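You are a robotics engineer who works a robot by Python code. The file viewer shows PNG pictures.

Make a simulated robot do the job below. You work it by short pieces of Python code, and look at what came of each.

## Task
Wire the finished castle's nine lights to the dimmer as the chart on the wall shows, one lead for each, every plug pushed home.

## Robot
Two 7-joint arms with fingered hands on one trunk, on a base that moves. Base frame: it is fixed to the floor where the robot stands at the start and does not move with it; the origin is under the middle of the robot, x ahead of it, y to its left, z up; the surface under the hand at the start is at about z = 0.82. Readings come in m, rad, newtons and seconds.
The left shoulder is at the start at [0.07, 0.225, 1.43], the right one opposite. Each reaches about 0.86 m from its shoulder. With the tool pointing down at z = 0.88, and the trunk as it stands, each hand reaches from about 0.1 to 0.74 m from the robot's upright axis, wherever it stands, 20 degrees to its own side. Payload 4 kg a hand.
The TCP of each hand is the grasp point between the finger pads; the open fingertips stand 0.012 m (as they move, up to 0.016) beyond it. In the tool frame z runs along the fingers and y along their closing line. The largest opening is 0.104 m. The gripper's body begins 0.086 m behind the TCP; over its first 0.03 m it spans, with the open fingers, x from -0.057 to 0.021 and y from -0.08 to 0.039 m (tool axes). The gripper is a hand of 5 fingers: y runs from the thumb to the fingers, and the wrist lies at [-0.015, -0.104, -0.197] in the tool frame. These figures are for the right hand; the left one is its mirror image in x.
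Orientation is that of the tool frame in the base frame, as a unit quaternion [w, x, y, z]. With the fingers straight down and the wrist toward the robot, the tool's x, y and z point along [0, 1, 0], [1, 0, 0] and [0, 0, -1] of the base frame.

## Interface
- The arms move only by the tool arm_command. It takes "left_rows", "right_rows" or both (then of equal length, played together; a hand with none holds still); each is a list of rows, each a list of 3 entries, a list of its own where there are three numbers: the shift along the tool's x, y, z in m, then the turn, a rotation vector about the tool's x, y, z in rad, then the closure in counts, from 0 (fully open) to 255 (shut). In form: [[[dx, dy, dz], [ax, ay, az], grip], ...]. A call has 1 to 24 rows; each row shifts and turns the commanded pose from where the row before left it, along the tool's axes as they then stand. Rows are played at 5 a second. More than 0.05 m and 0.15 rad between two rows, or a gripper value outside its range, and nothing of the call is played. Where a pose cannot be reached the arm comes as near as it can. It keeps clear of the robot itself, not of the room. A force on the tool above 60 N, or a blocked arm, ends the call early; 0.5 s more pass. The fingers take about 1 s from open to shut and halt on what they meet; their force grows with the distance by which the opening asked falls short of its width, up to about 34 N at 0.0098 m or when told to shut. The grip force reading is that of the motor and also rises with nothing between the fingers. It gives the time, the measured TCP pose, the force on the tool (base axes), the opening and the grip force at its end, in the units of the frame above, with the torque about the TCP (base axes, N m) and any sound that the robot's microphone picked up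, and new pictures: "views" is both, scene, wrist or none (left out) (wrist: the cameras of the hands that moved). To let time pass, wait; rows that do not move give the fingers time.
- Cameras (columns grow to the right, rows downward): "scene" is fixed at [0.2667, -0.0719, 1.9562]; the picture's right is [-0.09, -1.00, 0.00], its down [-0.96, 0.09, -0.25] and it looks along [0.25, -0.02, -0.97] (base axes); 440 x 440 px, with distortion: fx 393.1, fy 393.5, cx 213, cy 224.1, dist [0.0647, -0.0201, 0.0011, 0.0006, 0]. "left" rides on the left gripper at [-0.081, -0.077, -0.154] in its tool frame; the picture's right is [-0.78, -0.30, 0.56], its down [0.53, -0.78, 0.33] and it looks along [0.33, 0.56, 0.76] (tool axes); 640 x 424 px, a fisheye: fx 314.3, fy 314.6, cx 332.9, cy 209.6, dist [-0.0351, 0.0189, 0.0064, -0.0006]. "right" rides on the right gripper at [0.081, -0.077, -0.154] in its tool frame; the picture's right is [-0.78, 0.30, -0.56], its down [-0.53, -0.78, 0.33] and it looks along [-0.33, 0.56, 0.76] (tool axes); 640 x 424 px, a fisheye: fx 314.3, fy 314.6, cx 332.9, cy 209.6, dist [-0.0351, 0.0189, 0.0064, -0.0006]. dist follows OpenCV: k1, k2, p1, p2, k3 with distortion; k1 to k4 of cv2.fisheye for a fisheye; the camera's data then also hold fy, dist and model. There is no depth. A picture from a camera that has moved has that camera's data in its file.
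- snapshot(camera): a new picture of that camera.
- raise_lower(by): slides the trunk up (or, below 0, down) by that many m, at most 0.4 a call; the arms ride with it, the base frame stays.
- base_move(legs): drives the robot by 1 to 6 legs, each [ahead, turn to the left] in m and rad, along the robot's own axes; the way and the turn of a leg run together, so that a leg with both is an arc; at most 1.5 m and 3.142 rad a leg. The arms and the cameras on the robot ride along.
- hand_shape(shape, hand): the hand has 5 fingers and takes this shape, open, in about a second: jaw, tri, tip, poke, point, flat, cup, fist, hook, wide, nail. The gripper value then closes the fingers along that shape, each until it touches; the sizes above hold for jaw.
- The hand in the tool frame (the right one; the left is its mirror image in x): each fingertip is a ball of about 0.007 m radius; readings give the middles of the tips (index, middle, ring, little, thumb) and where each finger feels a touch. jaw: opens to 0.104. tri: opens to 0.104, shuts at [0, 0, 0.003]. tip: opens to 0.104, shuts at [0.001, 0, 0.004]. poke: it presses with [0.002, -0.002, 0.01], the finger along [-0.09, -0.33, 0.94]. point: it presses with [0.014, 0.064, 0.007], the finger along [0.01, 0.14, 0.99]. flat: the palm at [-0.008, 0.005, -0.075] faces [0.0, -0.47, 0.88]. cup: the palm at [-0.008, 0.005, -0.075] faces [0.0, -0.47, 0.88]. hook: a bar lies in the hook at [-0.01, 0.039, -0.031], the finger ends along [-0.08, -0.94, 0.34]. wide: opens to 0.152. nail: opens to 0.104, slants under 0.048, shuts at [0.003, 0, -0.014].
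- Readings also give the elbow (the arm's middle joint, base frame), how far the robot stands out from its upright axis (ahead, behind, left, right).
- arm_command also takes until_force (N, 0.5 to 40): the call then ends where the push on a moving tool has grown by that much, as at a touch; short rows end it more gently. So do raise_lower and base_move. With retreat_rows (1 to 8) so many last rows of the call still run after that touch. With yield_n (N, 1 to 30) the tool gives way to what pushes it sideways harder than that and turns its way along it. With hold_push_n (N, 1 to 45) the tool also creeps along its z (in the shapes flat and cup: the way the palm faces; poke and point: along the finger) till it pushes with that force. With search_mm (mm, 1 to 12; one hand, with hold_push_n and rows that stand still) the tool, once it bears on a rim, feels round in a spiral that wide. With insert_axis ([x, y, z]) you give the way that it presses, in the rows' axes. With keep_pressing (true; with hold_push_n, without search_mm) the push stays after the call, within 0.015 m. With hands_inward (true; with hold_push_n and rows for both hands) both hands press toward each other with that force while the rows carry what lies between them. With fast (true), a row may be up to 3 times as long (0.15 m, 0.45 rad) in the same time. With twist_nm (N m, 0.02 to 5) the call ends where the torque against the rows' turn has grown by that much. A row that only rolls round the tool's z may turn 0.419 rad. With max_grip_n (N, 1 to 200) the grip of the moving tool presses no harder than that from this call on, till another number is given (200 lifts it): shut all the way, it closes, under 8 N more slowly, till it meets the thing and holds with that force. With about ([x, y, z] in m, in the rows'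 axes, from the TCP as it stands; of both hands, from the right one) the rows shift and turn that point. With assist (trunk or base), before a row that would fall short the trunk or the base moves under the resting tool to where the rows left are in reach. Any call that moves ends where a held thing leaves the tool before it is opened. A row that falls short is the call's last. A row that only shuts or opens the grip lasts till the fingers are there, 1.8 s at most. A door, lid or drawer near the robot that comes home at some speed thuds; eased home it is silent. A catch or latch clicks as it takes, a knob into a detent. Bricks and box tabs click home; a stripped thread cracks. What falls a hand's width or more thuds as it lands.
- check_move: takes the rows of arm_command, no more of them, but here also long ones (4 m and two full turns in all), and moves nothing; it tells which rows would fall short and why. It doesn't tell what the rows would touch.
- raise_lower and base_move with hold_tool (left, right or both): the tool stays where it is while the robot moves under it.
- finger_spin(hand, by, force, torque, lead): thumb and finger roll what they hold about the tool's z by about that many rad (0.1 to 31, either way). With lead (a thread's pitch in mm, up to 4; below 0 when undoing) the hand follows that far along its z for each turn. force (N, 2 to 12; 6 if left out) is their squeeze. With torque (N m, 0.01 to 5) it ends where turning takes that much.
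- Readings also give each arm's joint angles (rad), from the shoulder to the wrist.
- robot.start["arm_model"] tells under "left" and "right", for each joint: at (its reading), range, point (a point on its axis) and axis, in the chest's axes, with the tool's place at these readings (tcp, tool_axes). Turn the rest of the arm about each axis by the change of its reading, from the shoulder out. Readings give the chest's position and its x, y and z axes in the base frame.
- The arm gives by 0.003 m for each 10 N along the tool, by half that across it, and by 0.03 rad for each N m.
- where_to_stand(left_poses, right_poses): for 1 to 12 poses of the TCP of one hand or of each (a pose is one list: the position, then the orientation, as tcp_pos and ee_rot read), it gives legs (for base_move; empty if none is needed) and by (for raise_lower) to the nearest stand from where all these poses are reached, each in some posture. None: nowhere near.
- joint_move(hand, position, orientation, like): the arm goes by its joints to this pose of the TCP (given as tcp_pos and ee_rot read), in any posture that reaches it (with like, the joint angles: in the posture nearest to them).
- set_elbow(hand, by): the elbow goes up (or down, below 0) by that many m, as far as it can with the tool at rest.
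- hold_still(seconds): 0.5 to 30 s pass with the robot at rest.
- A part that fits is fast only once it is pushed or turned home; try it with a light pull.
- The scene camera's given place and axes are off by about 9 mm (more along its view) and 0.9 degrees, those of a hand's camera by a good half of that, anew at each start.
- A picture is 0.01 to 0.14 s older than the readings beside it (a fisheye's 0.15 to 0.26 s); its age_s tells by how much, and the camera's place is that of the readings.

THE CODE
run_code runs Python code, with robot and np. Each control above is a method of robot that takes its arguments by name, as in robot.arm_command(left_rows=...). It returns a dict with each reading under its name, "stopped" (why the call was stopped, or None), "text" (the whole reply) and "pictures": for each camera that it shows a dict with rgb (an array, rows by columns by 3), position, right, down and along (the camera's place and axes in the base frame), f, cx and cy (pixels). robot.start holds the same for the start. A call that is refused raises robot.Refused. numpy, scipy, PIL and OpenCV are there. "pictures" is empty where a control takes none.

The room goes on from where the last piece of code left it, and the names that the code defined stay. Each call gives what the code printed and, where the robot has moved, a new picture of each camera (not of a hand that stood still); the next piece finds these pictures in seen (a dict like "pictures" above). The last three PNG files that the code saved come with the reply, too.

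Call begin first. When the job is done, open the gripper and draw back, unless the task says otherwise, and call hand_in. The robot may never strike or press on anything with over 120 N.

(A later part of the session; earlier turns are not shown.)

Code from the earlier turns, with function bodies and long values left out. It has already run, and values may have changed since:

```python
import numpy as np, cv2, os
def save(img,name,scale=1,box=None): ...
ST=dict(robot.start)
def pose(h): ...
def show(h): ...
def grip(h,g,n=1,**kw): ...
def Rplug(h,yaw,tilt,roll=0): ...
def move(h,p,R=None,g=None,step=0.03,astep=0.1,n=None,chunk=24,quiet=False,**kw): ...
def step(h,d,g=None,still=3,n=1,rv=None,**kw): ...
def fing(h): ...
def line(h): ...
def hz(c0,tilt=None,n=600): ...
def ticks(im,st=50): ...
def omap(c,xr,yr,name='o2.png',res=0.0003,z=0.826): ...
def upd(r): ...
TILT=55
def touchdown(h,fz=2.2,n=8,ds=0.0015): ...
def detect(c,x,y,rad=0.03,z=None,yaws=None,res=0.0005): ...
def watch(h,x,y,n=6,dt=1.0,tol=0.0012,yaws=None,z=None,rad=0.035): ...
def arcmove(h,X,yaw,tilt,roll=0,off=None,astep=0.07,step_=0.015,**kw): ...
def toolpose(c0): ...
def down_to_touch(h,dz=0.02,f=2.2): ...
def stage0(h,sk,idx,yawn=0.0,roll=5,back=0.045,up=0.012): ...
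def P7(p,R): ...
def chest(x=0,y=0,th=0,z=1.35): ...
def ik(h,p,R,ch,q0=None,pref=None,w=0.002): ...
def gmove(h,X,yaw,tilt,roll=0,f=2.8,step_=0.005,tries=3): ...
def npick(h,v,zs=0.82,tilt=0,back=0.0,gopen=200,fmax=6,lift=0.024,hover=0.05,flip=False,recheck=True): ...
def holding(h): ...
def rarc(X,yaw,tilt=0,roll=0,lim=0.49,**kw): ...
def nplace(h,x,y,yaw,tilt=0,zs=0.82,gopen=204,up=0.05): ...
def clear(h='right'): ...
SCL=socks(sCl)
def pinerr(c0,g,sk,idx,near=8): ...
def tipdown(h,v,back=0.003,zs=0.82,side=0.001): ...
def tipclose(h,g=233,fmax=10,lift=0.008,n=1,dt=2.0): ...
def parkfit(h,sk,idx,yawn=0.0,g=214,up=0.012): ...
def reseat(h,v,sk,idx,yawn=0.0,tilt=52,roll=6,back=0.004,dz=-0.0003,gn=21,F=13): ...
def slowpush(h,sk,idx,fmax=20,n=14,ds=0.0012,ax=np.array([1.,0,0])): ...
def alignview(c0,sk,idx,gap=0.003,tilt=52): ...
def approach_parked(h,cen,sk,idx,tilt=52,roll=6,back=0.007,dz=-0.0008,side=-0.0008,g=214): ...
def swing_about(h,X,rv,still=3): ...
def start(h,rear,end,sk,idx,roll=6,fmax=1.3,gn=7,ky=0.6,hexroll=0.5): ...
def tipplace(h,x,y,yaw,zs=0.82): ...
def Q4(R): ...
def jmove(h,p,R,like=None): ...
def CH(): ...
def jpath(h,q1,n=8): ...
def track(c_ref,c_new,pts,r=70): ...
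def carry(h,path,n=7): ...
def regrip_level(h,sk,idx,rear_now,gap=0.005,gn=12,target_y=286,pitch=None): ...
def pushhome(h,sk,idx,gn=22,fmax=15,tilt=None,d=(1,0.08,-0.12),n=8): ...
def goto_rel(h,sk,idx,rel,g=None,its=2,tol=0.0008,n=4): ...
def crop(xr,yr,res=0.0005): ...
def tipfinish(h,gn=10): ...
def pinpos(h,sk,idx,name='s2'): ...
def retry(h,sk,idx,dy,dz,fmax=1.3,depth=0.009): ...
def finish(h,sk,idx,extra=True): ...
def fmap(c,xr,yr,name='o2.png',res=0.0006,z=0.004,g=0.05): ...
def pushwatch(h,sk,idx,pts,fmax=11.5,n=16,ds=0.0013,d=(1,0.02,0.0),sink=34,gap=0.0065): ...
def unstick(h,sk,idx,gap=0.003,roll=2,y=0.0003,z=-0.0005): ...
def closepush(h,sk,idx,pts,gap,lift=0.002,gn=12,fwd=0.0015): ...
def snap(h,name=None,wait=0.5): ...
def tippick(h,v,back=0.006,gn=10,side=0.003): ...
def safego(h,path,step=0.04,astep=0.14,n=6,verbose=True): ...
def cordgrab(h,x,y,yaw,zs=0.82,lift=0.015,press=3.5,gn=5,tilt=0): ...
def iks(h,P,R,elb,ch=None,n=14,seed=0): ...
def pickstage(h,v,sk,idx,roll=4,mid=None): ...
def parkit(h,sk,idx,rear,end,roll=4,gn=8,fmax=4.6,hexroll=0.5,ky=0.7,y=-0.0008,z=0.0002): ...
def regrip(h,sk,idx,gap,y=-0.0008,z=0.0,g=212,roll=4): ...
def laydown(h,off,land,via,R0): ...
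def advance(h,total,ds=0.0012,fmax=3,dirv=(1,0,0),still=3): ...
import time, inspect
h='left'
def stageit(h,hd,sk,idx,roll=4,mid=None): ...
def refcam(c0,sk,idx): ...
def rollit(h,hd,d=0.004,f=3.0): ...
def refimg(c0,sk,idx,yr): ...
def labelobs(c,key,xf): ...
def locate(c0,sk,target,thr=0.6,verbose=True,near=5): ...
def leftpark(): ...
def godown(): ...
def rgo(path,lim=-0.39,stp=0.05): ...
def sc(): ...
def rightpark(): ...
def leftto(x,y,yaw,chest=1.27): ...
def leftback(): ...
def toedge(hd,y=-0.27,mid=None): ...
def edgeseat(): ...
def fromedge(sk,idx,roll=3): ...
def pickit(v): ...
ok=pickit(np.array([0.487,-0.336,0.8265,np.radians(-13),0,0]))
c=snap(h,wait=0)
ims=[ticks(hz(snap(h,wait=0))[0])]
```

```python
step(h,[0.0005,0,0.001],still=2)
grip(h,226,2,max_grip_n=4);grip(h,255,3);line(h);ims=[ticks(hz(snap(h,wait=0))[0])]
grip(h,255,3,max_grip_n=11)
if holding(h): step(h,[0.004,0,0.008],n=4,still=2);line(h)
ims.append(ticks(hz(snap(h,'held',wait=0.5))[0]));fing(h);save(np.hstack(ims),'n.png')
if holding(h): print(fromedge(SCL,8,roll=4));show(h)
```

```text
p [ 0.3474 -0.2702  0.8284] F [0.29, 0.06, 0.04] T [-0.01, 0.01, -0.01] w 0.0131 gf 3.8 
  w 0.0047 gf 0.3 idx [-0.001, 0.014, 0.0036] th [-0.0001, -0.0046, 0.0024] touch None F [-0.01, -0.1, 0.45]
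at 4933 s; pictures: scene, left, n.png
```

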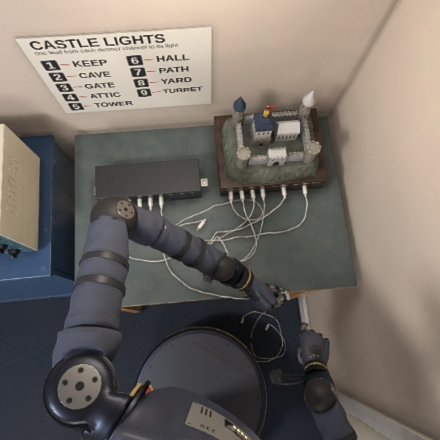

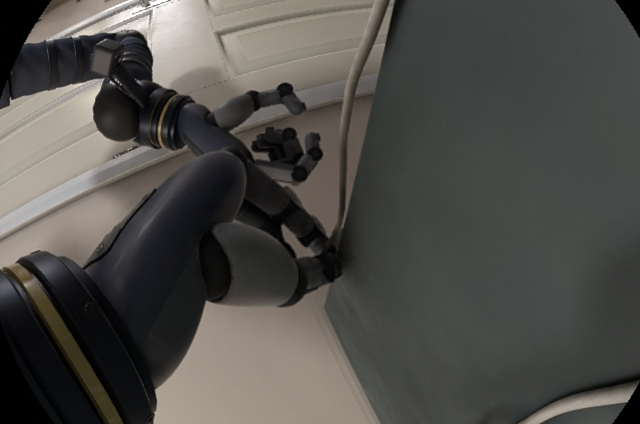

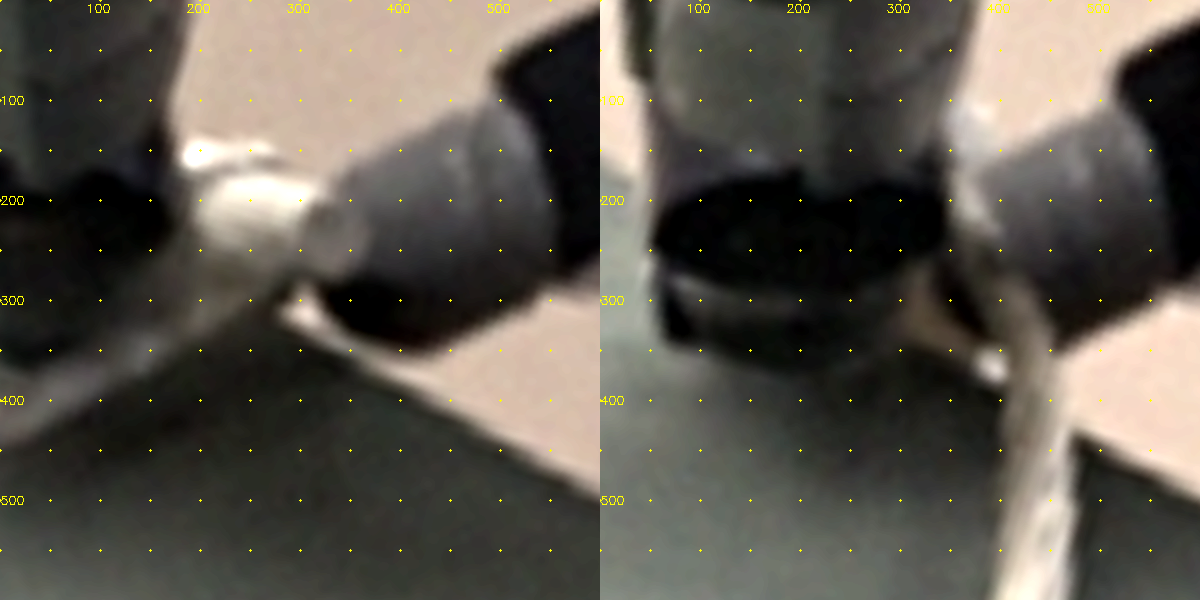

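```python
grip(h,255,4);line(h);fing(h)
c=snap(h,wait=0);cs=snap('scene',wait=0);cr=snap('right',wait=0)
save(np.hstack([cv2.resize(c['rgb'][190:330,260:400],(560,560),interpolation=cv2.INTER_CUBIC),cv2.resize(cs['rgb'][260:330,235:305],(560,560),interpolation=cv2.INTER_CUBIC)]),'n.png');save(cr['rgb'],'f.png')
```

```text
p [ 0.3474 -0.2705  0.829 ] F [-1.0, 0.09, 1.09] T [0.03, 0.03, 0.04] w 0.0012 gf 5.4 
  w 0.0012 gf 5.4 idx [-0.0011, 0.01, 0.0029] th [-0.0004, 0.0012, 0.0023] touch None F [-1.0, 0.09, 1.09]
at 4938 s; pictures: scene, n.png, f.png
```

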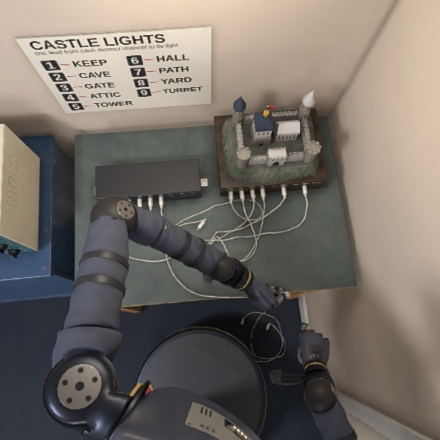

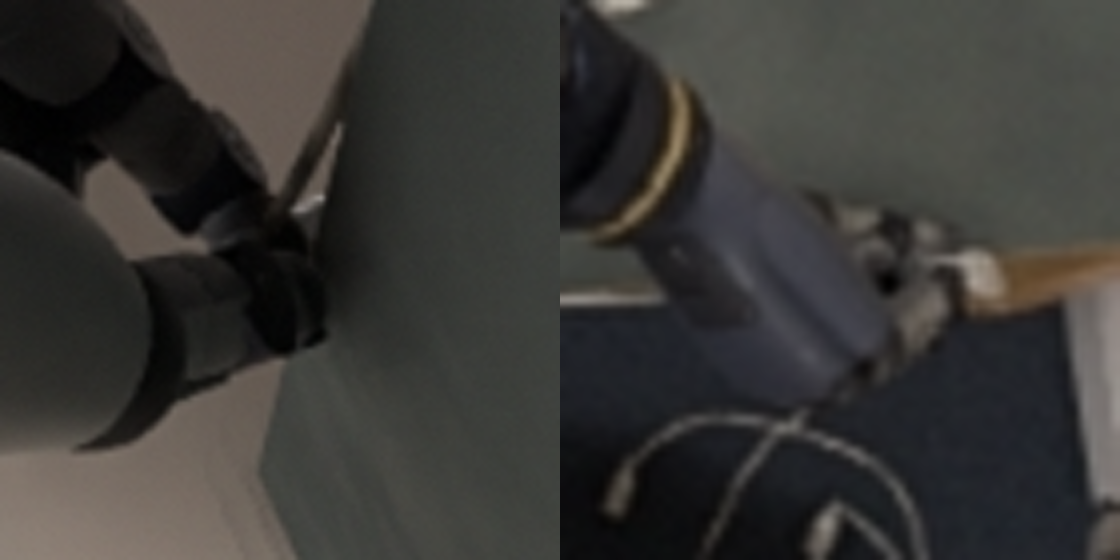

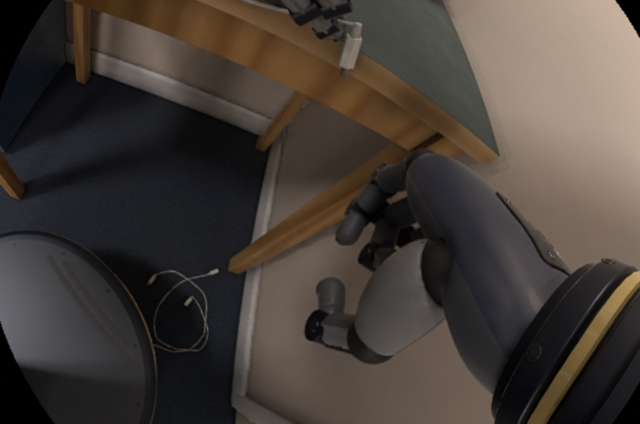

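```python
step(h,[-0.002,0,0.045],n=9,still=1);line(h)
move(h,[0.40,-0.29,0.885],Rplug(h,-55,TILT,3),step=0.008,astep=0.06,quiet=True)
move(h,[0.47,-0.33,0.88],Rplug(h,-20,TILT,0),step=0.008,astep=0.06,quiet=True);fing(h)
c=snap(h,wait=0.5)
```

```text
p [ 0.3447 -0.2713  0.8741] F None T [-0.03, -0.03, 0.0] w 0.001 gf 7.4 
  w 0.0 gf 7.1 idx [-0.002, 0.0077, 0.0043] th [0.0002, 0.0011, 0.0035] touch None F None
at 4949 s; pictures: scene, left
```

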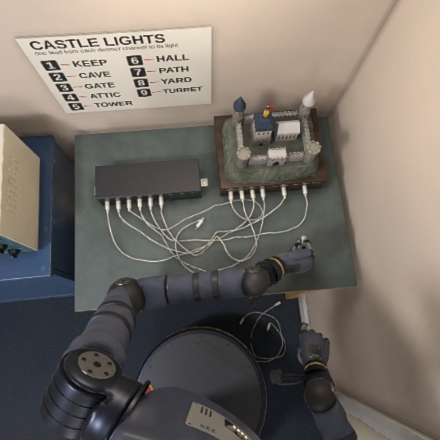

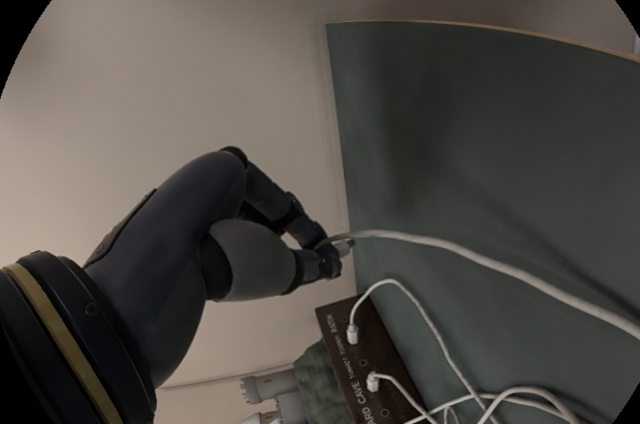

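```python
move(h,[0.475,-0.333,0.862],step=0.006,quiet=True)
move(h,[0.44,-0.322,0.833],step=0.005,quiet=True,until_force=3)
grip(h,206,3,max_grip_n=10);upd(robot.hold_still(seconds=1.0))
move(h,pose(h)[0]+[0.0,0,0.05],step=0.01,quiet=True)
c,d,ok=watch(h,0.475,-0.333);omap(c,(0.34,0.58),(-0.44,-0.2),res=0.0004)
```

```text
t 4961 match 0.24 0.4875 -0.2985 24
  t 4963 match 0.66 0.5180 -0.2735 -102
  t 4965 match 0.66 0.5180 -0.2745 -102
at 4965 s; pictures: scene, left, o2.png
```

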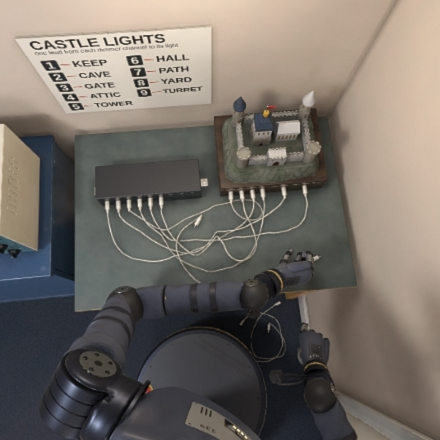

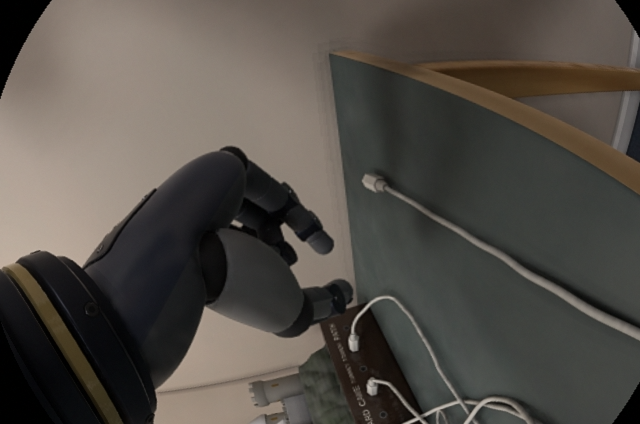

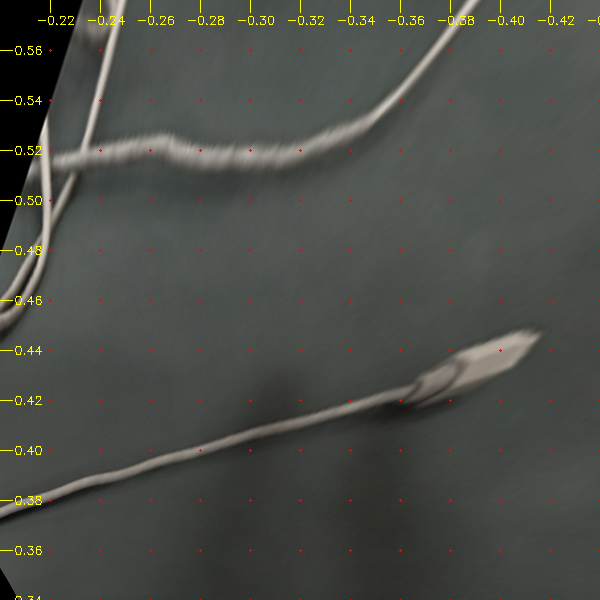

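```python
def pickit(v,back=0.0055):
    ok=tipdown(h,v,back=back,side=0.002);print(ok,tipdown.v)
    if not ok and 0.009<np.linalg.norm(tipdown.v[:2]-v[:2])<0.018:
        v=(v+2*tipdown.v)/3;v[4:]=0;ok=tipdown(h,v,back=back,side=0.002);print(ok,tipdown.v)
    if not ok and (pose(h)[0][2]>0.8325 or ST['short']): return False
    if np.linalg.norm(ST[h+'_mean force'])<1.6: touchdown(h,1.8,n=3,ds=0.0007)
    return tipfinish(h,10)
def edgeseat(rear,end,target=250):
    p=pose(h)[0];step(h,[0,0,0.834-p[2]],n=3,still=2)
    ref=snap(h,wait=0)
    touchdown(h,1.0,n=7,ds=0.001);ims=[ticks(hz(snap(h,wait=0))[0])]
    if not holding(h) or np.linalg.norm(ST[h+'_mean force'])<0.9: save(ims[0],'n.png');return False
    grip(h,255,3,max_grip_n=1.2);pts=[rear,end]
    for i in range(9):
        c=snap(h,wait=0);pts=track(ref,c,pts,r=35);ref=c;print('  rear',np.round(pts[0]))
        if pts[0][1]<target+6 or (i>=2 and ST[h+'_mean force'][2]>2.6): break
        step(h,[0,0,-0.0008],still=3);line(h)
    ims.append(ticks(hz(c)[0]));fing(h)
    step(h,[0,0,0.0006],still=2)
    grip(h,255,3,max_grip_n=4)
    if holding(h): step(h,[0.012,0,0.010],n=4,still=1);line(h)
    if holding(h): step(h,[0.03,0,0.004],n=3,still=1);grip(h,255,3,max_grip_n=11)
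    ims.append(ticks(hz(snap(h,'held',wait=0.5))[0]));fing(h);save(np.hstack(ims),'n.png');return holding(h)
ok=pickit(np.array([0.433,-0.393,0.8265,np.radians(-62),0,0]))
if ok:
    grip(h,255,2);p=pose(h)[0]
    print(carry(h,[(p+[0,0,0.02],Rplug(h,-62,TILT,0)),([0.38,-0.33,0.85],Rplug(h,-72,TILT,4)),([0.3472,-0.30,0.842],Rplug(h,-80,TILT,7.3))]));clear(h)
```

```text
plug [ 0.4294 -0.3828  0.8265] [-70.7   0.   28.6] n [36] med 0.59
it has moved
False [ 0.4294 -0.3828  0.8265 -1.2342  0.      0.5   ]
plug [ 0.4294 -0.3813  0.8265] [-71.3   0.   28.6] n [30] med 0.67
  p [ 0.429  -0.3718  0.8324] F [-0.14, -0.29, 0.15] T [0.03, -0.01, 0.0] w 0.0196 gf 0.0 
  p [ 0.4303 -0.3717  0.8299] F [0.13, 0.33, 0.74] T [-0.04, -0.05, 0.0] w 0.0194 gf 0.1 
  p [ 0.4302 -0.3716  0.8294] F [0.28, 0.18, 1.94] T [0.02, -0.03, -0.02] w 0.0203 gf 0.0 
  tips [ 0.415  -0.3799  0.8267] [ 0.4476 -0.3686  0.8278] [[-0.003, 0.0193, 0.0132], None, None, None, [-0.0034, -0.021, 0.0123]]
True [ 0.4294 -0.3813  0.8265 -1.2448  0.      0.5   ]
  p [ 0.4288 -0.3729  0.8295] F [-1.23, -0.38, 3.44] T [-0.03, 0.02, 0.0] w 0.0147 gf 10.1 
  p [ 0.4303 -0.3729  0.839 ] F [0.23, 0.32, -0.13] T [0.01, -0.04, -0.01] w 0.0158 gf 5.0 
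  w 0.0158 gf 5.0 idx [-0.0013, 0.0112, 0.003] th [-0.0011, -0.0123, 0.0023] touch [[-0.0009, 0.006, 0.003], None, None, None, [-0.0007, -0.0067, 0.0021]] F [0.23, 0.32, -0.13]
  w 0.0129 gf 4.6 idx [-0.0013, 0.0112, 0.003] th [-0.0004, -0.0122, 0.0027] touch [[-0.0007, 0.006, 0.0028], None, None, None, [-0.0007, -0.0059, 0.0036]] F [0.11, 0.15, -0.3]
[1.279, 0.469, -2.157, 1.663, 0.686, 0.112, -0.836]
True
   left elbow [0.4949, 0.0898, 1.1715] wrist [ 0.408 -0.134  0.978] cam [ 0.39  -0.117  0.872] tcp [ 0.348 -0.3    0.841]
at 4993 s; pictures: scene, left, f.png, n.png, z.png
```

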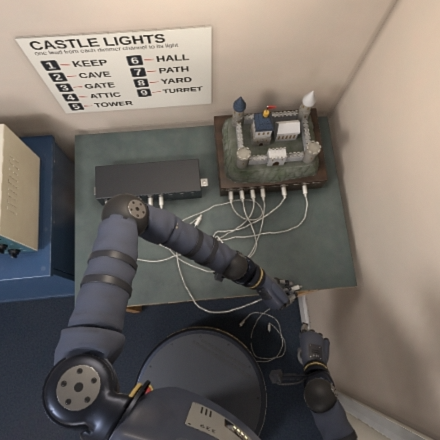

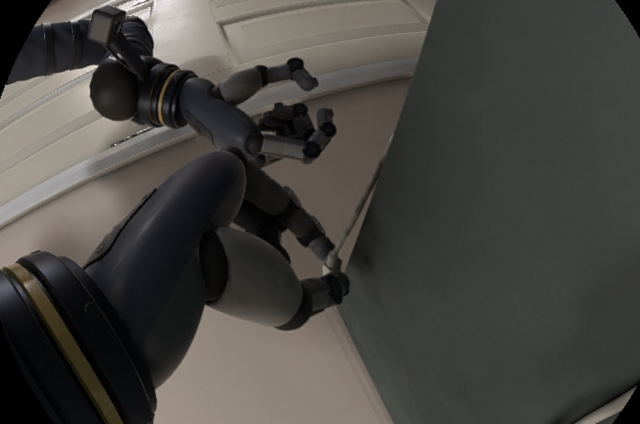

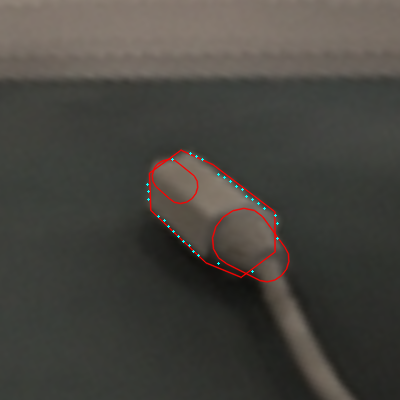

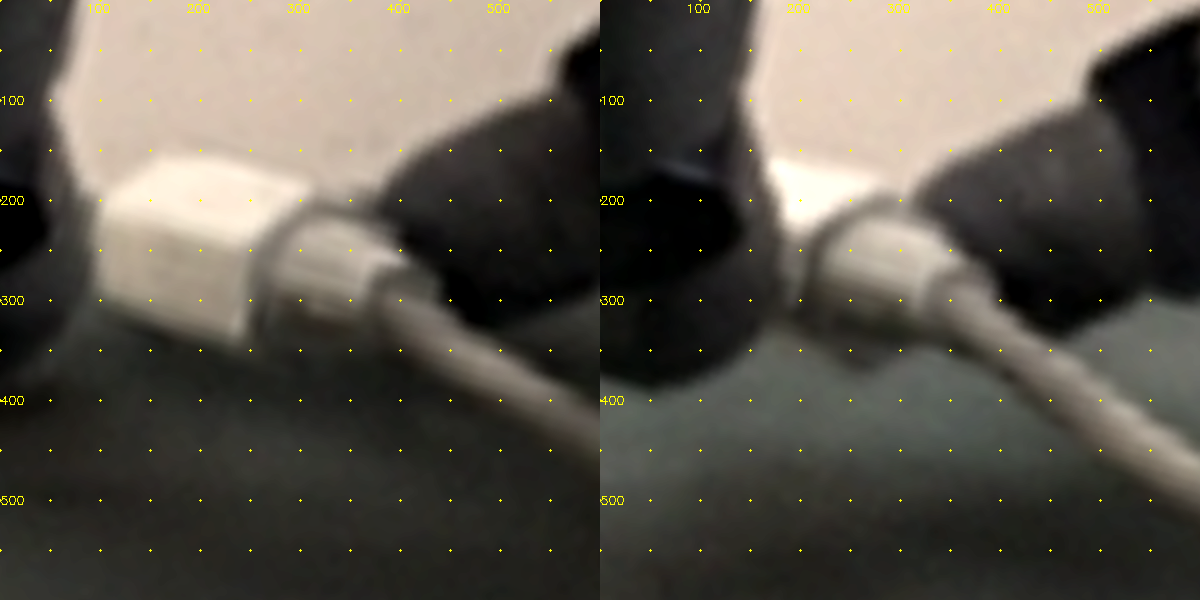

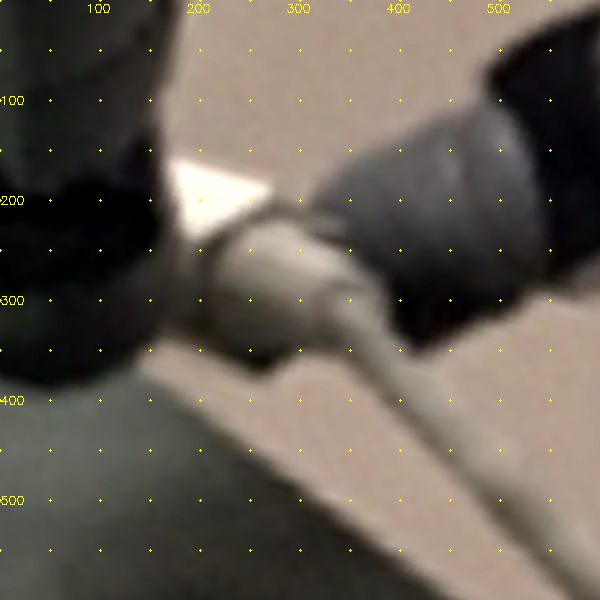

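```python
print(fromedge(SCL,8,roll=4));show(h)
```

```text
w 0.0097 gf 4.6 idx [-0.001, 0.0109, 0.0046] th [0.0003, -0.0105, 0.0034] touch [[-0.0012, 0.0061, 0.0038], None, None, None, [-0.0017, -0.005, 0.0028]] F [0.04, -0.28, -0.3]
[0.733, -0.026, -0.915, 1.011, -0.29, -0.785, -0.204]
   left elbow [0.3579, -0.0072, 1.0288] wrist [ 0.43  -0.31   1.004] cam [ 0.41  -0.33   0.899] tcp [ 0.582 -0.405  0.871]
!! left hand out of reach, approached as far as the arm can: row 1
   left elbow [0.3284, -0.0173, 1.0164] wrist [ 0.432 -0.309  1.005] cam [ 0.412 -0.329  0.9  ] tcp [ 0.585 -0.405  0.872]
True
left t=5005.4 p [ 0.5847 -0.4046  0.8722] F [ 0.1  1.  -0.7] w 0.0092 gf 4.1 elb [ 0.3282 -0.0164  1.0177] out [0.729, 0.27, 0.308, 0.51] stop None
at 5006 s; pictures: scene, left, z.png
```

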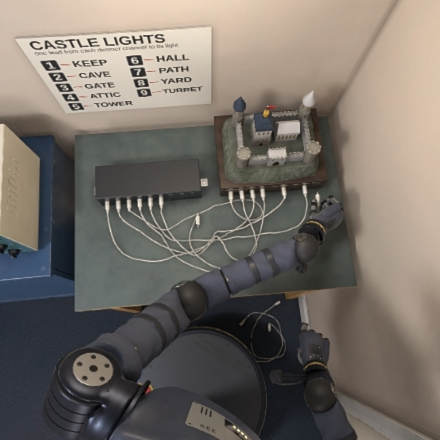

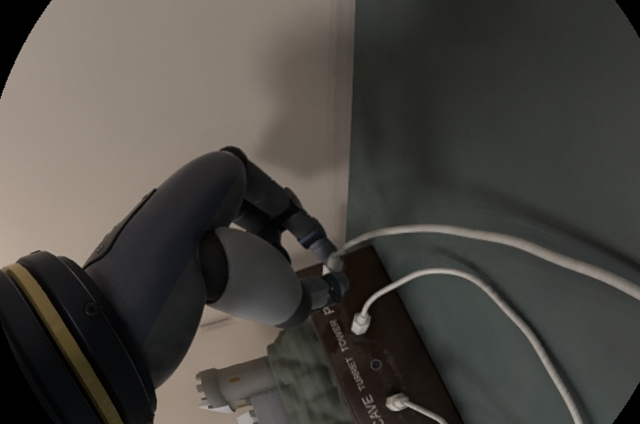

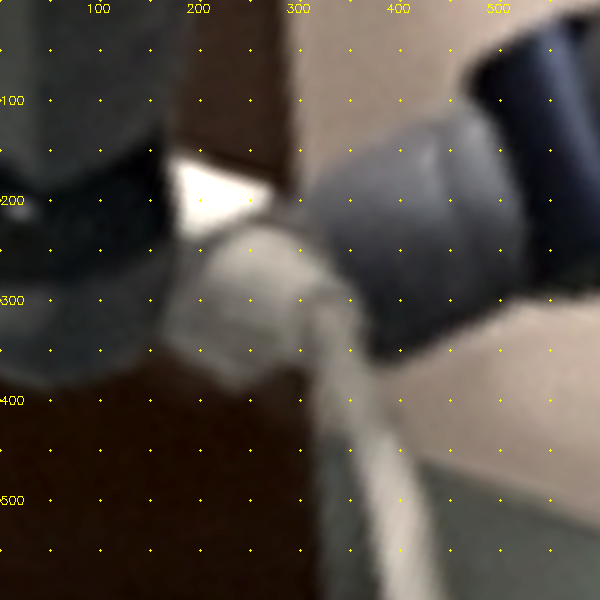

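```python
rear,end=(257,292),(325,320)
res=start(h,rear,end,SCL,8,roll=4,gn=10,hexroll=0.55,ky=0.7);q,c=pinpos(h,SCL,8);print(res,(q*1000).round(1));fing(h)
save(alignview(c,SCL,8,0.0065,TILT),'n.png');locate(c,SCL,8,near=8)
```

```text
track [(17, 11, 0.95), (30, 8, 0.95)]
centre [12.4 -0.  -3.4] yaw,pitch [1.8 1.6] pin [33.7  0.7 -2.8] axis above tips -0.7, centre ahead of tips 10.0
  track [(-12, -3, 0.91), (-18, -2, 0.94)]
centre [11.1  1.  -2.9] yaw,pitch [-0.2  1.8] pin [32.4  0.9 -2.3] axis above tips -0.2, centre ahead of tips 8.9
  err mm [ 1.4 -0.1 -0.3]
  p [ 0.6054 -0.4064  0.8641] F [-0.3, 0.24, 0.14] T [-0.04, -0.01, 0.01] w 0.0115 gf 4.0 
  p [ 0.6069 -0.4047  0.8637] F [0.12, 0.13, 0.28] T [0.02, -0.02, -0.01] w 0.0101 gf 4.9 
  p [ 0.6083 -0.4057  0.8644] F [0.31, 0.08, 0.3] T [0.01, -0.01, 0.01] w 0.0086 gf 4.1 
  p [ 0.6086 -0.4061  0.8647] F [-0.04, -0.08, -0.11] T [-0.01, -0.02, 0.0] w 0.0089 gf 4.2 
  p [ 0.61   -0.4054  0.865 ] F [-0.87, 0.21, -0.19] T [-0.01, 0.01, 0.01] w 0.0096 gf 4.6 
  p [ 0.6111 -0.4066  0.8639] F [-2.1, 0.44, -0.1] T [-0.02, 0.03, 0.03] w 0.0104 gf 5.0 
force pin past first touch (mm) [ 6.7 -0.4  0.2]
  ideal rear,end [[259.0, 301.0], [338.0, 326.0]] TCP-socket [-25.7  -1.6   3.2]
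force [ 5.2 -1.2  0.2]
  w 0.0104 gf 5.0 idx [-0.0013, 0.01, 0.004] th [0.0009, -0.0111, 0.0018] touch [[-0.0012, 0.006, 0.0037], None, None, None, [-0.0005, -0.0063, 0.0029]] F [-2.1, 0.44, -0.1]
  ideal rear,end [[276.0, 307.0], [356.0, 332.0]] TCP-socket [-27.2  -1.6   3.3]
  marks [('R7', 0.86), ('L7', 0.84), ('L8', 0.75)] shift [ 0.363  -0.4455  0.8907] res 1.9
at 5023 s; pictures: scene, left, f.png, z.png, n.png
```

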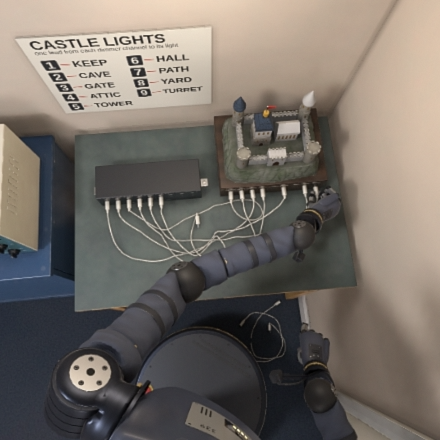

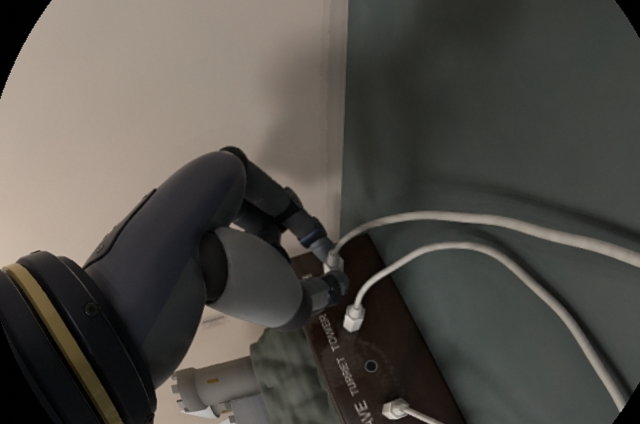

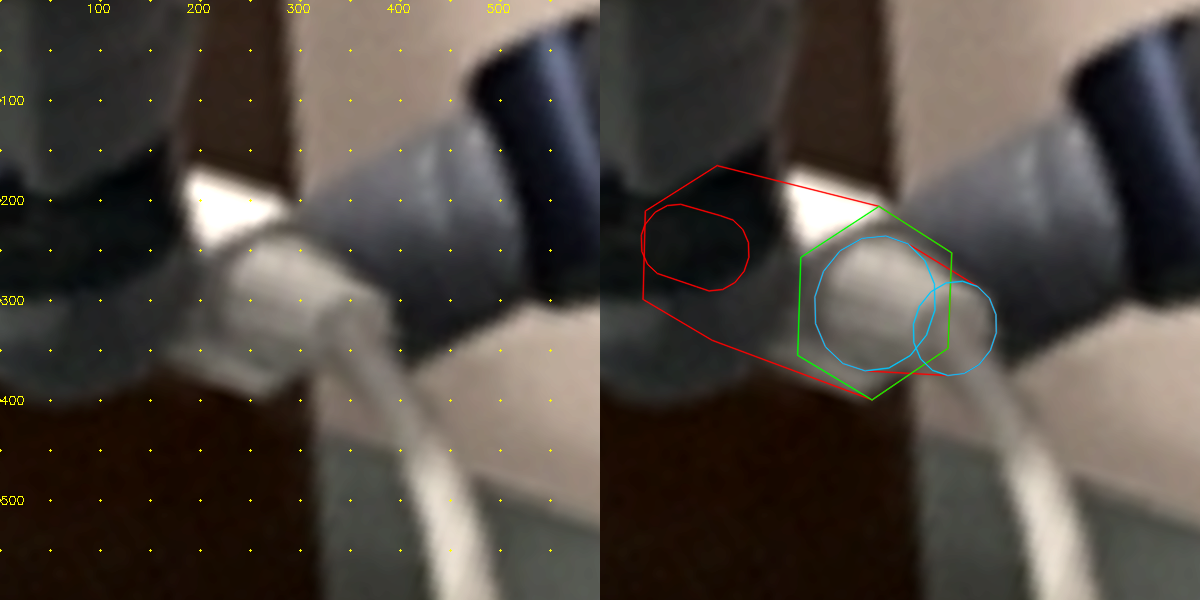

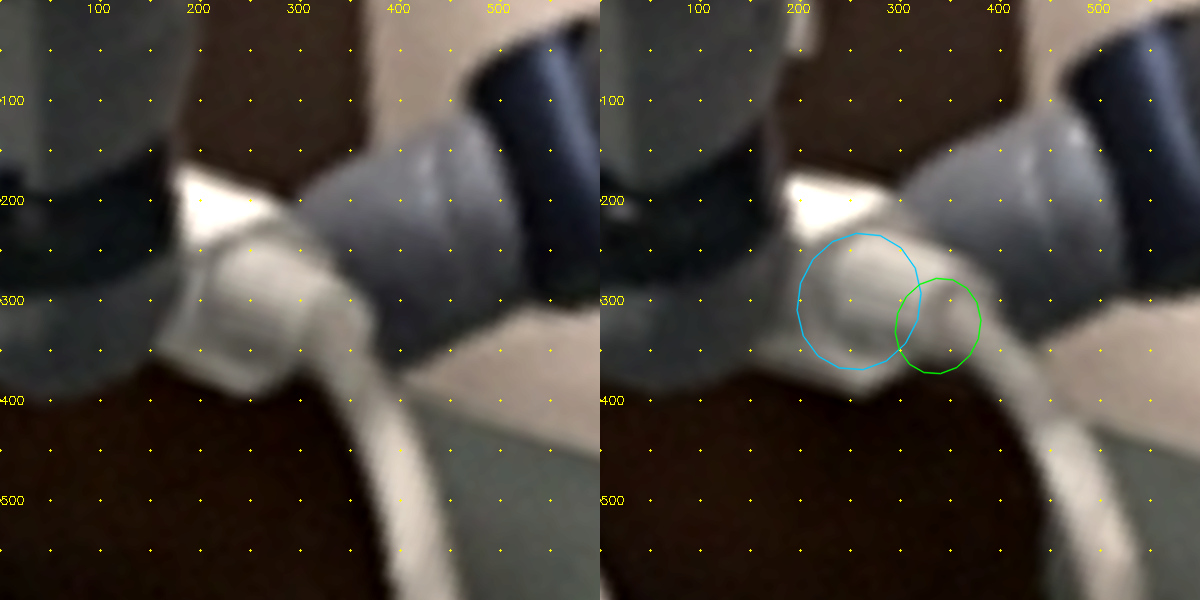

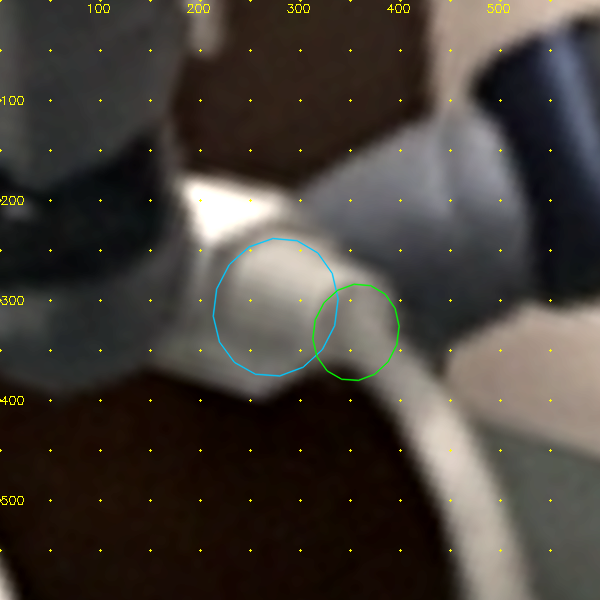

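```python
ok=pushwatch(h,SCL,8,[(280,298),(360,312)],fmax=11.5,sink=26,d=(1,0.04,-0.08));fing(h)
if ok: finish(h,SCL,8)
```

```text
ideal rear,end [[281.0, 309.0], [362.0, 334.0]] TCP-socket [-26.5  -1.5   3.3]
  p [ 0.6116 -0.4068  0.8639] F [-2.31, 0.2, 0.12] T [-0.02, -0.03, -0.01] w 0.0109 gf 4.5 
  track [(1, 2, 0.98), (2, 2, 0.98)]
  p [ 0.614  -0.4069  0.8656] F [-3.5, -0.02, -0.06] T [-0.02, 0.01, -0.02] w 0.0087 gf 10.6 
  track [(12, 3, 0.97), (15, 4, 0.96)]
  p [ 0.6127 -0.4067  0.8644] F [-4.47, 0.24, 0.03] T [0.0, 0.04, 0.01] w 0.0088 gf 10.2 
  track [(5, 6, 0.96), (8, 10, 0.98)]
  p [ 0.6145 -0.4071  0.8656] F [-4.8, 0.24, 0.03] T [0.01, 0.01, 0.02] w 0.0088 gf 10.2 
  track [(8, 2, 0.97), (7, 0, 0.94)]
  p [ 0.6156 -0.4071  0.8652] F [-6.13, 0.16, 0.45] T [-0.04, 0.01, 0.01] w 0.0097 gf 9.7 
  track [(13, -1, 0.97), (16, -3, 0.91)]
  p [ 0.6159 -0.4069  0.8653] F [-6.91, 0.33, 0.37] T [0.01, 0.01, 0.0] w 0.0098 gf 9.7 
  track [(12, -2, 0.96), (14, -4, 0.91)]
  p [ 0.6166 -0.4073  0.8659] F [-7.73, 0.54, 0.45] T [0.02, 0.03, 0.01] w 0.0097 gf 10.6 
  track [(8, -6, 0.95), (5, -12, 0.92)]
  p [ 0.6173 -0.4074  0.8652] F [-9.06, 0.51, 0.79] T [0.03, 0.0, 0.02] w 0.0098 gf 10.4 
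  track [(10, -1, 0.95), (11, -3, 0.89)]
!! heard: snap
  p [ 0.6194 -0.4076  0.8651] F [-7.1, 0.61, -0.08] T [0.02, 0.04, 0.0] w 0.0097 gf 10.5 
  ideal rear,end [[268.0, 315.0], [348.0, 341.0]] TCP-socket [-20.8  -2.    3.7]
snap True
  w 0.0097 gf 10.5 idx [-0.0016, 0.0092, 0.0035] th [0.0, -0.0102, 0.002] touch [[-0.0019, 0.0054, 0.0029], None, None, None, [-0.0012, -0.0062, 0.0037]] F [-7.1, 0.61, -0.08]
  p [ 0.6208 -0.406   0.8652] F [-7.45, 1.09, -0.19] T [-0.02, 0.02, 0.0] w 0.0098 gf 9.7 
  p [ 0.6188 -0.4046  0.864 ] F [-0.87, -0.52, 0.67] T [-0.02, 0.05, -0.01] w 0.0078 gf 4.0 
  p [ 0.6187 -0.4052  0.8636] F [2.35, -1.11, 0.98] T [-0.01, -0.01, 0.03] w 0.008 gf 10.1 
  p [ 0.6185 -0.4057  0.8636] F [0.34, -0.14, 0.45] T [-0.01, 0.01, -0.02] w 0.0157 gf 0.1 
left t=5048.7 p [ 0.6147 -0.4048  0.8931] F [0.9 0.9 1. ] w 0.0157 gf 0.0 elb [ 0.3754 -0.0081  1.0455] out [0.759, 0.27, 0.308, 0.51] stop None
pull 2.35
at 5051 s; pictures: scene, left, n.png, z.png
```

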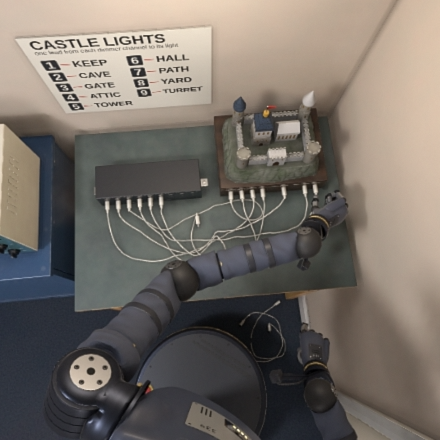

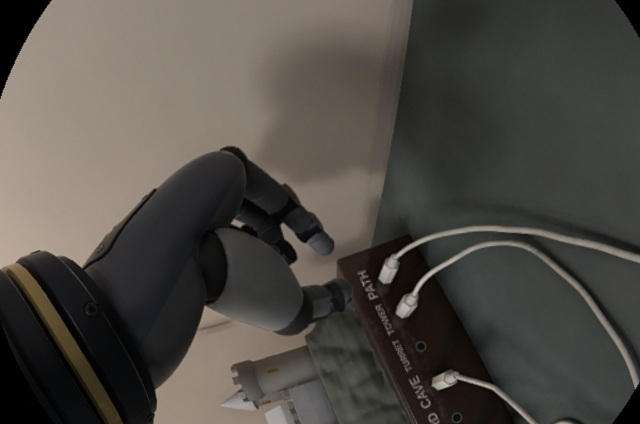

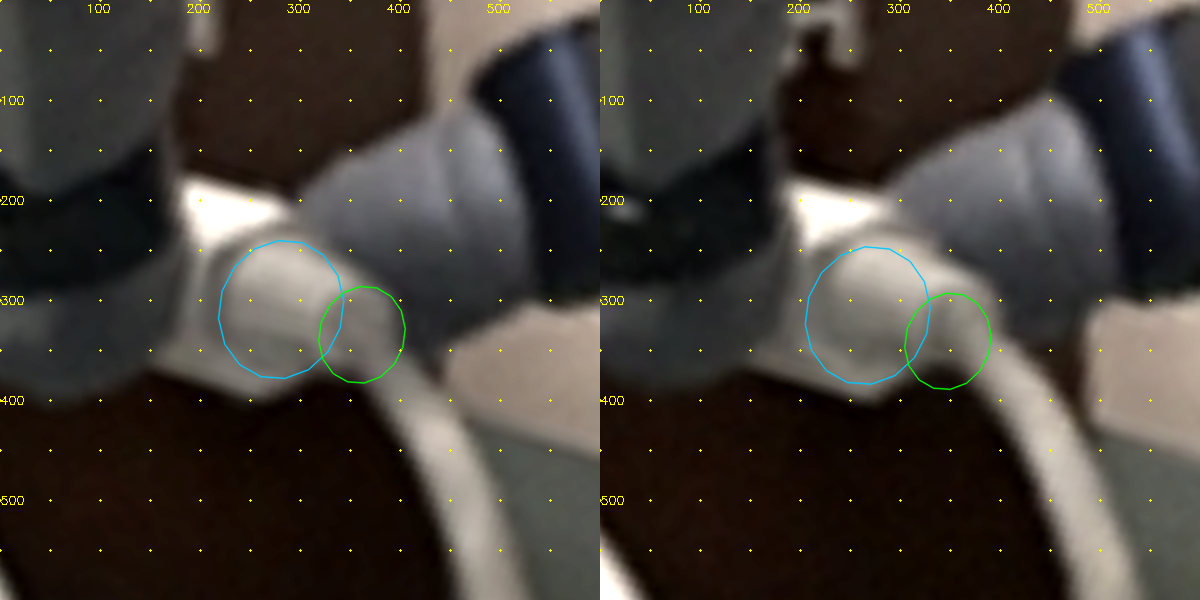

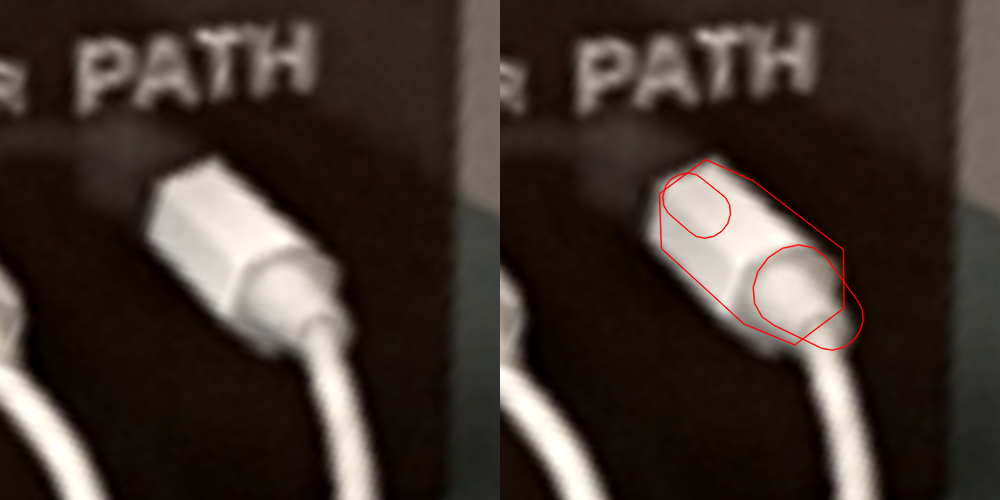

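```python
print(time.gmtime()[3:5])
move(h,pose(h)[0]+[-0.03,0.02,0.04],step=0.02,quiet=True)
safego(h,[([0.52,-0.2,0.95],Rplug(h,5,25,0)),([0.53,-0.08,0.92],Rplug(h,10,0,0))])
upd(robot.hand_shape(shape='nail',hand=h));grip(h,204,3)
c=snap(h,'N1');omap(c,(0.40,0.66),(-0.2,0.12),res=0.0004);print(detect(c,0.57,-0.05,0.04))
```

```text
(10, 47)
   left elbow [0.3783, 0.1715, 1.0032] wrist [ 0.438 -0.102  1.137] cam [ 0.372 -0.135  1.057] tcp [ 0.518 -0.2    0.952]
   left elbow [0.3619, 0.2752, 1.0219] wrist [0.526 0.027 1.115] cam [ 0.437 -0.017  1.072] tcp [ 0.53  -0.079  0.919]
(0.6098449230194092, np.float64(0.6059999999999999), np.float64(-0.05600000000000001), -162)
at 5064 s; pictures: scene, left, o2.png
```

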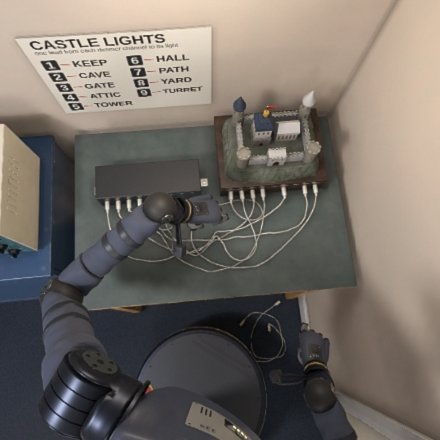

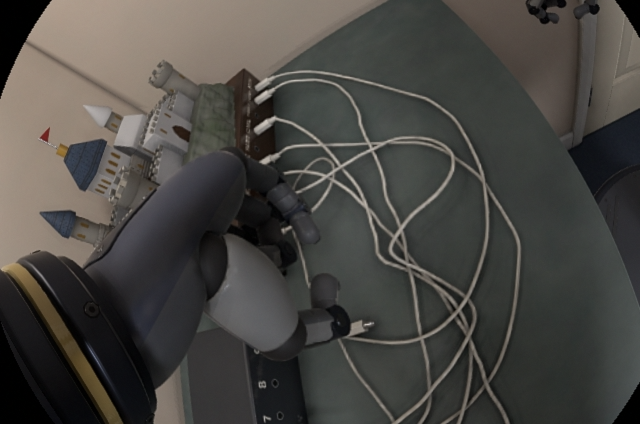

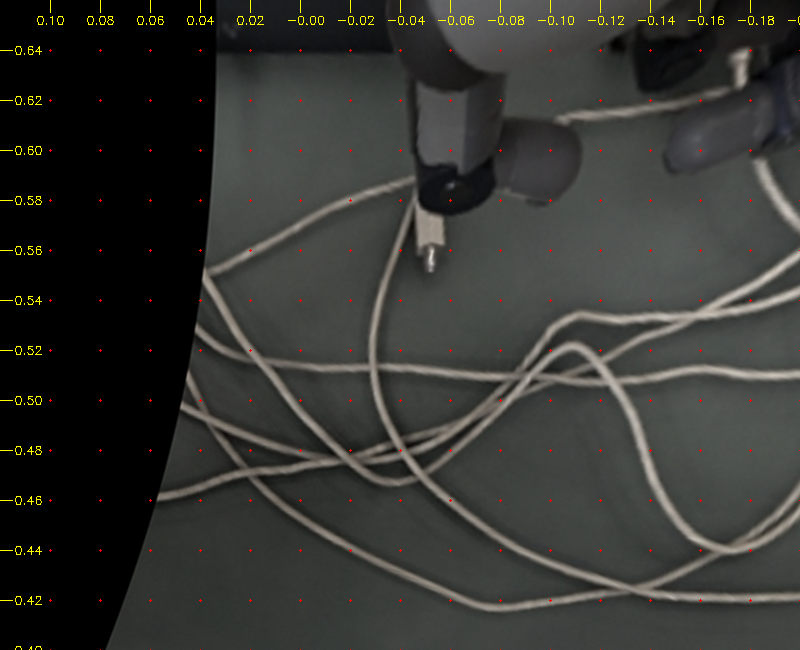

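```python
arcmove(h,[0.535,-0.031,0.865],-10,0,astep=0.12)
c=snap(h,'N2');omap(c,(0.48,0.62),(-0.11,0.03),res=0.0003)
cordgrab(h,0.534,-0.0315,-10,lift=0.03)
gmove(h,[0.56,-0.06,0.925],-5,0,step_=0.008);show(h)
save(snap(h,wait=1.0)['rgb'],'f.png')
```

```text
p [ 0.5359 -0.0342  0.8151] F [-0.36, -0.52, 1.91] T [-0.02, 0.02, -0.01] w 0.0163 gf 0.2 
  touch [[-0.0068, 0.0119, -0.0067], None, None, None, None]
[ 0.53   -0.0475  0.8287] [ 0.5367 -0.0173  0.8314]
  w 0.0 gf 4.8 idx [-0.0052, 0.0041, -0.0132] th [-0.0029, -0.0076, -0.0148] touch [[-0.0085, 0.0067, -0.0064], None, None, None, None] F [-0.02, -1.46, 3.69]
  w 0.0 gf 4.9 idx [-0.0054, 0.0046, -0.0132] th [-0.0032, -0.0079, -0.0139] touch None F [0.08, -0.04, 0.1]
left t=5086.5 p [ 0.5633 -0.0606  0.9101] F [ 0.  -0.6  0.2] w 0.0 gf 5.0 elb [0.388  0.2735 1.0441] out [0.562, 0.27, 0.523, 0.509] stop None
at 5088 s; pictures: scene, left, o2.png, n.png, f.png
```

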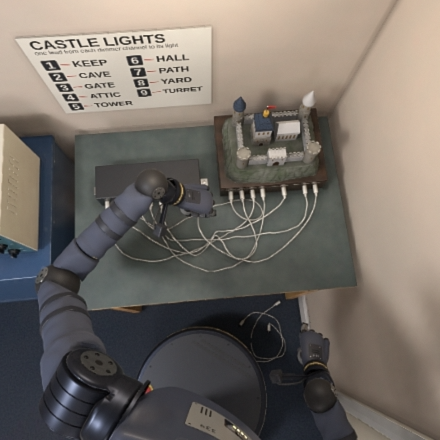

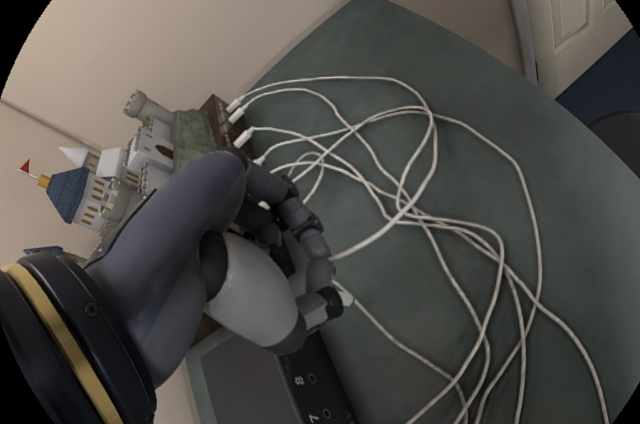

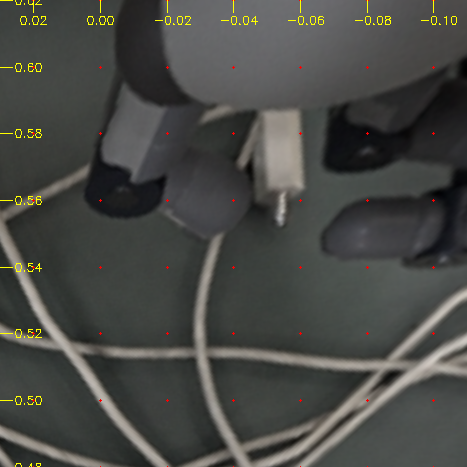

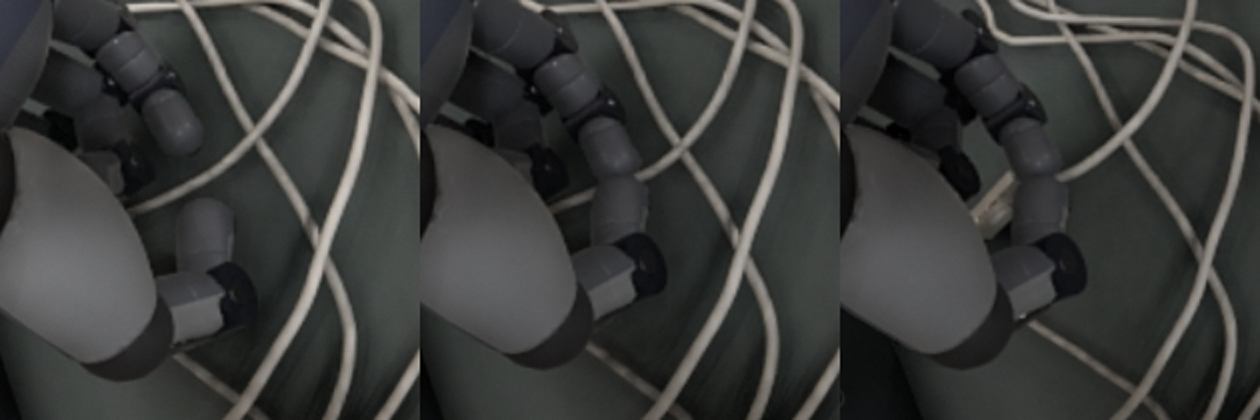

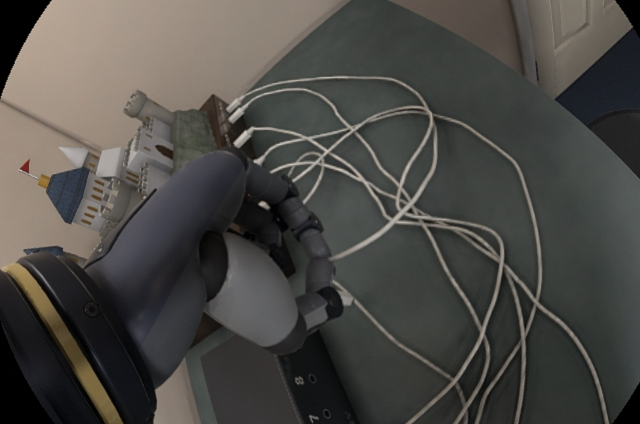

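```python
gmove(h,[0.55,-0.055,0.905],0,0,step_=0.005);a=snap(h,wait=0.5)['rgb']
gmove(h,[0.53,-0.055,0.882],0,0,step_=0.004)
gmove(h,[0.478,-0.058,0.843],0,0,step_=0.005);b=snap(h,wait=0.5)['rgb']
grip(h,205,3);upd(robot.hold_still(seconds=0.8))
arcmove(h,[0.478,-0.058,0.88],0,0)
move(h,[0.52,-0.06,0.90],Rplug(h,0,40,0),step=0.015,astep=0.12,quiet=True)
upd(robot.hand_shape(shape='tip',hand=h));grip(h,206,3)
c,d,ok=watch(h,0.555,-0.05);omap(c,(0.44,0.66),(-0.17,0.07),res=0.0004);save(np.hstack([a,b]),'n.png')
```

```text
t 5110 match 0.85 0.5415 -0.0790 -66
  t 5112 match 0.84 0.5395 -0.0765 -72
  t 5114 match 0.84 0.5385 -0.0735 -72
  t 5116 match 0.89 0.5370 -0.0695 -72
  t 5117 match 0.87 0.5350 -0.0655 -78
  t 5119 match 0.91 0.5325 -0.0600 -78
at 5120 s; pictures: scene, left, o2.png, n.png
```

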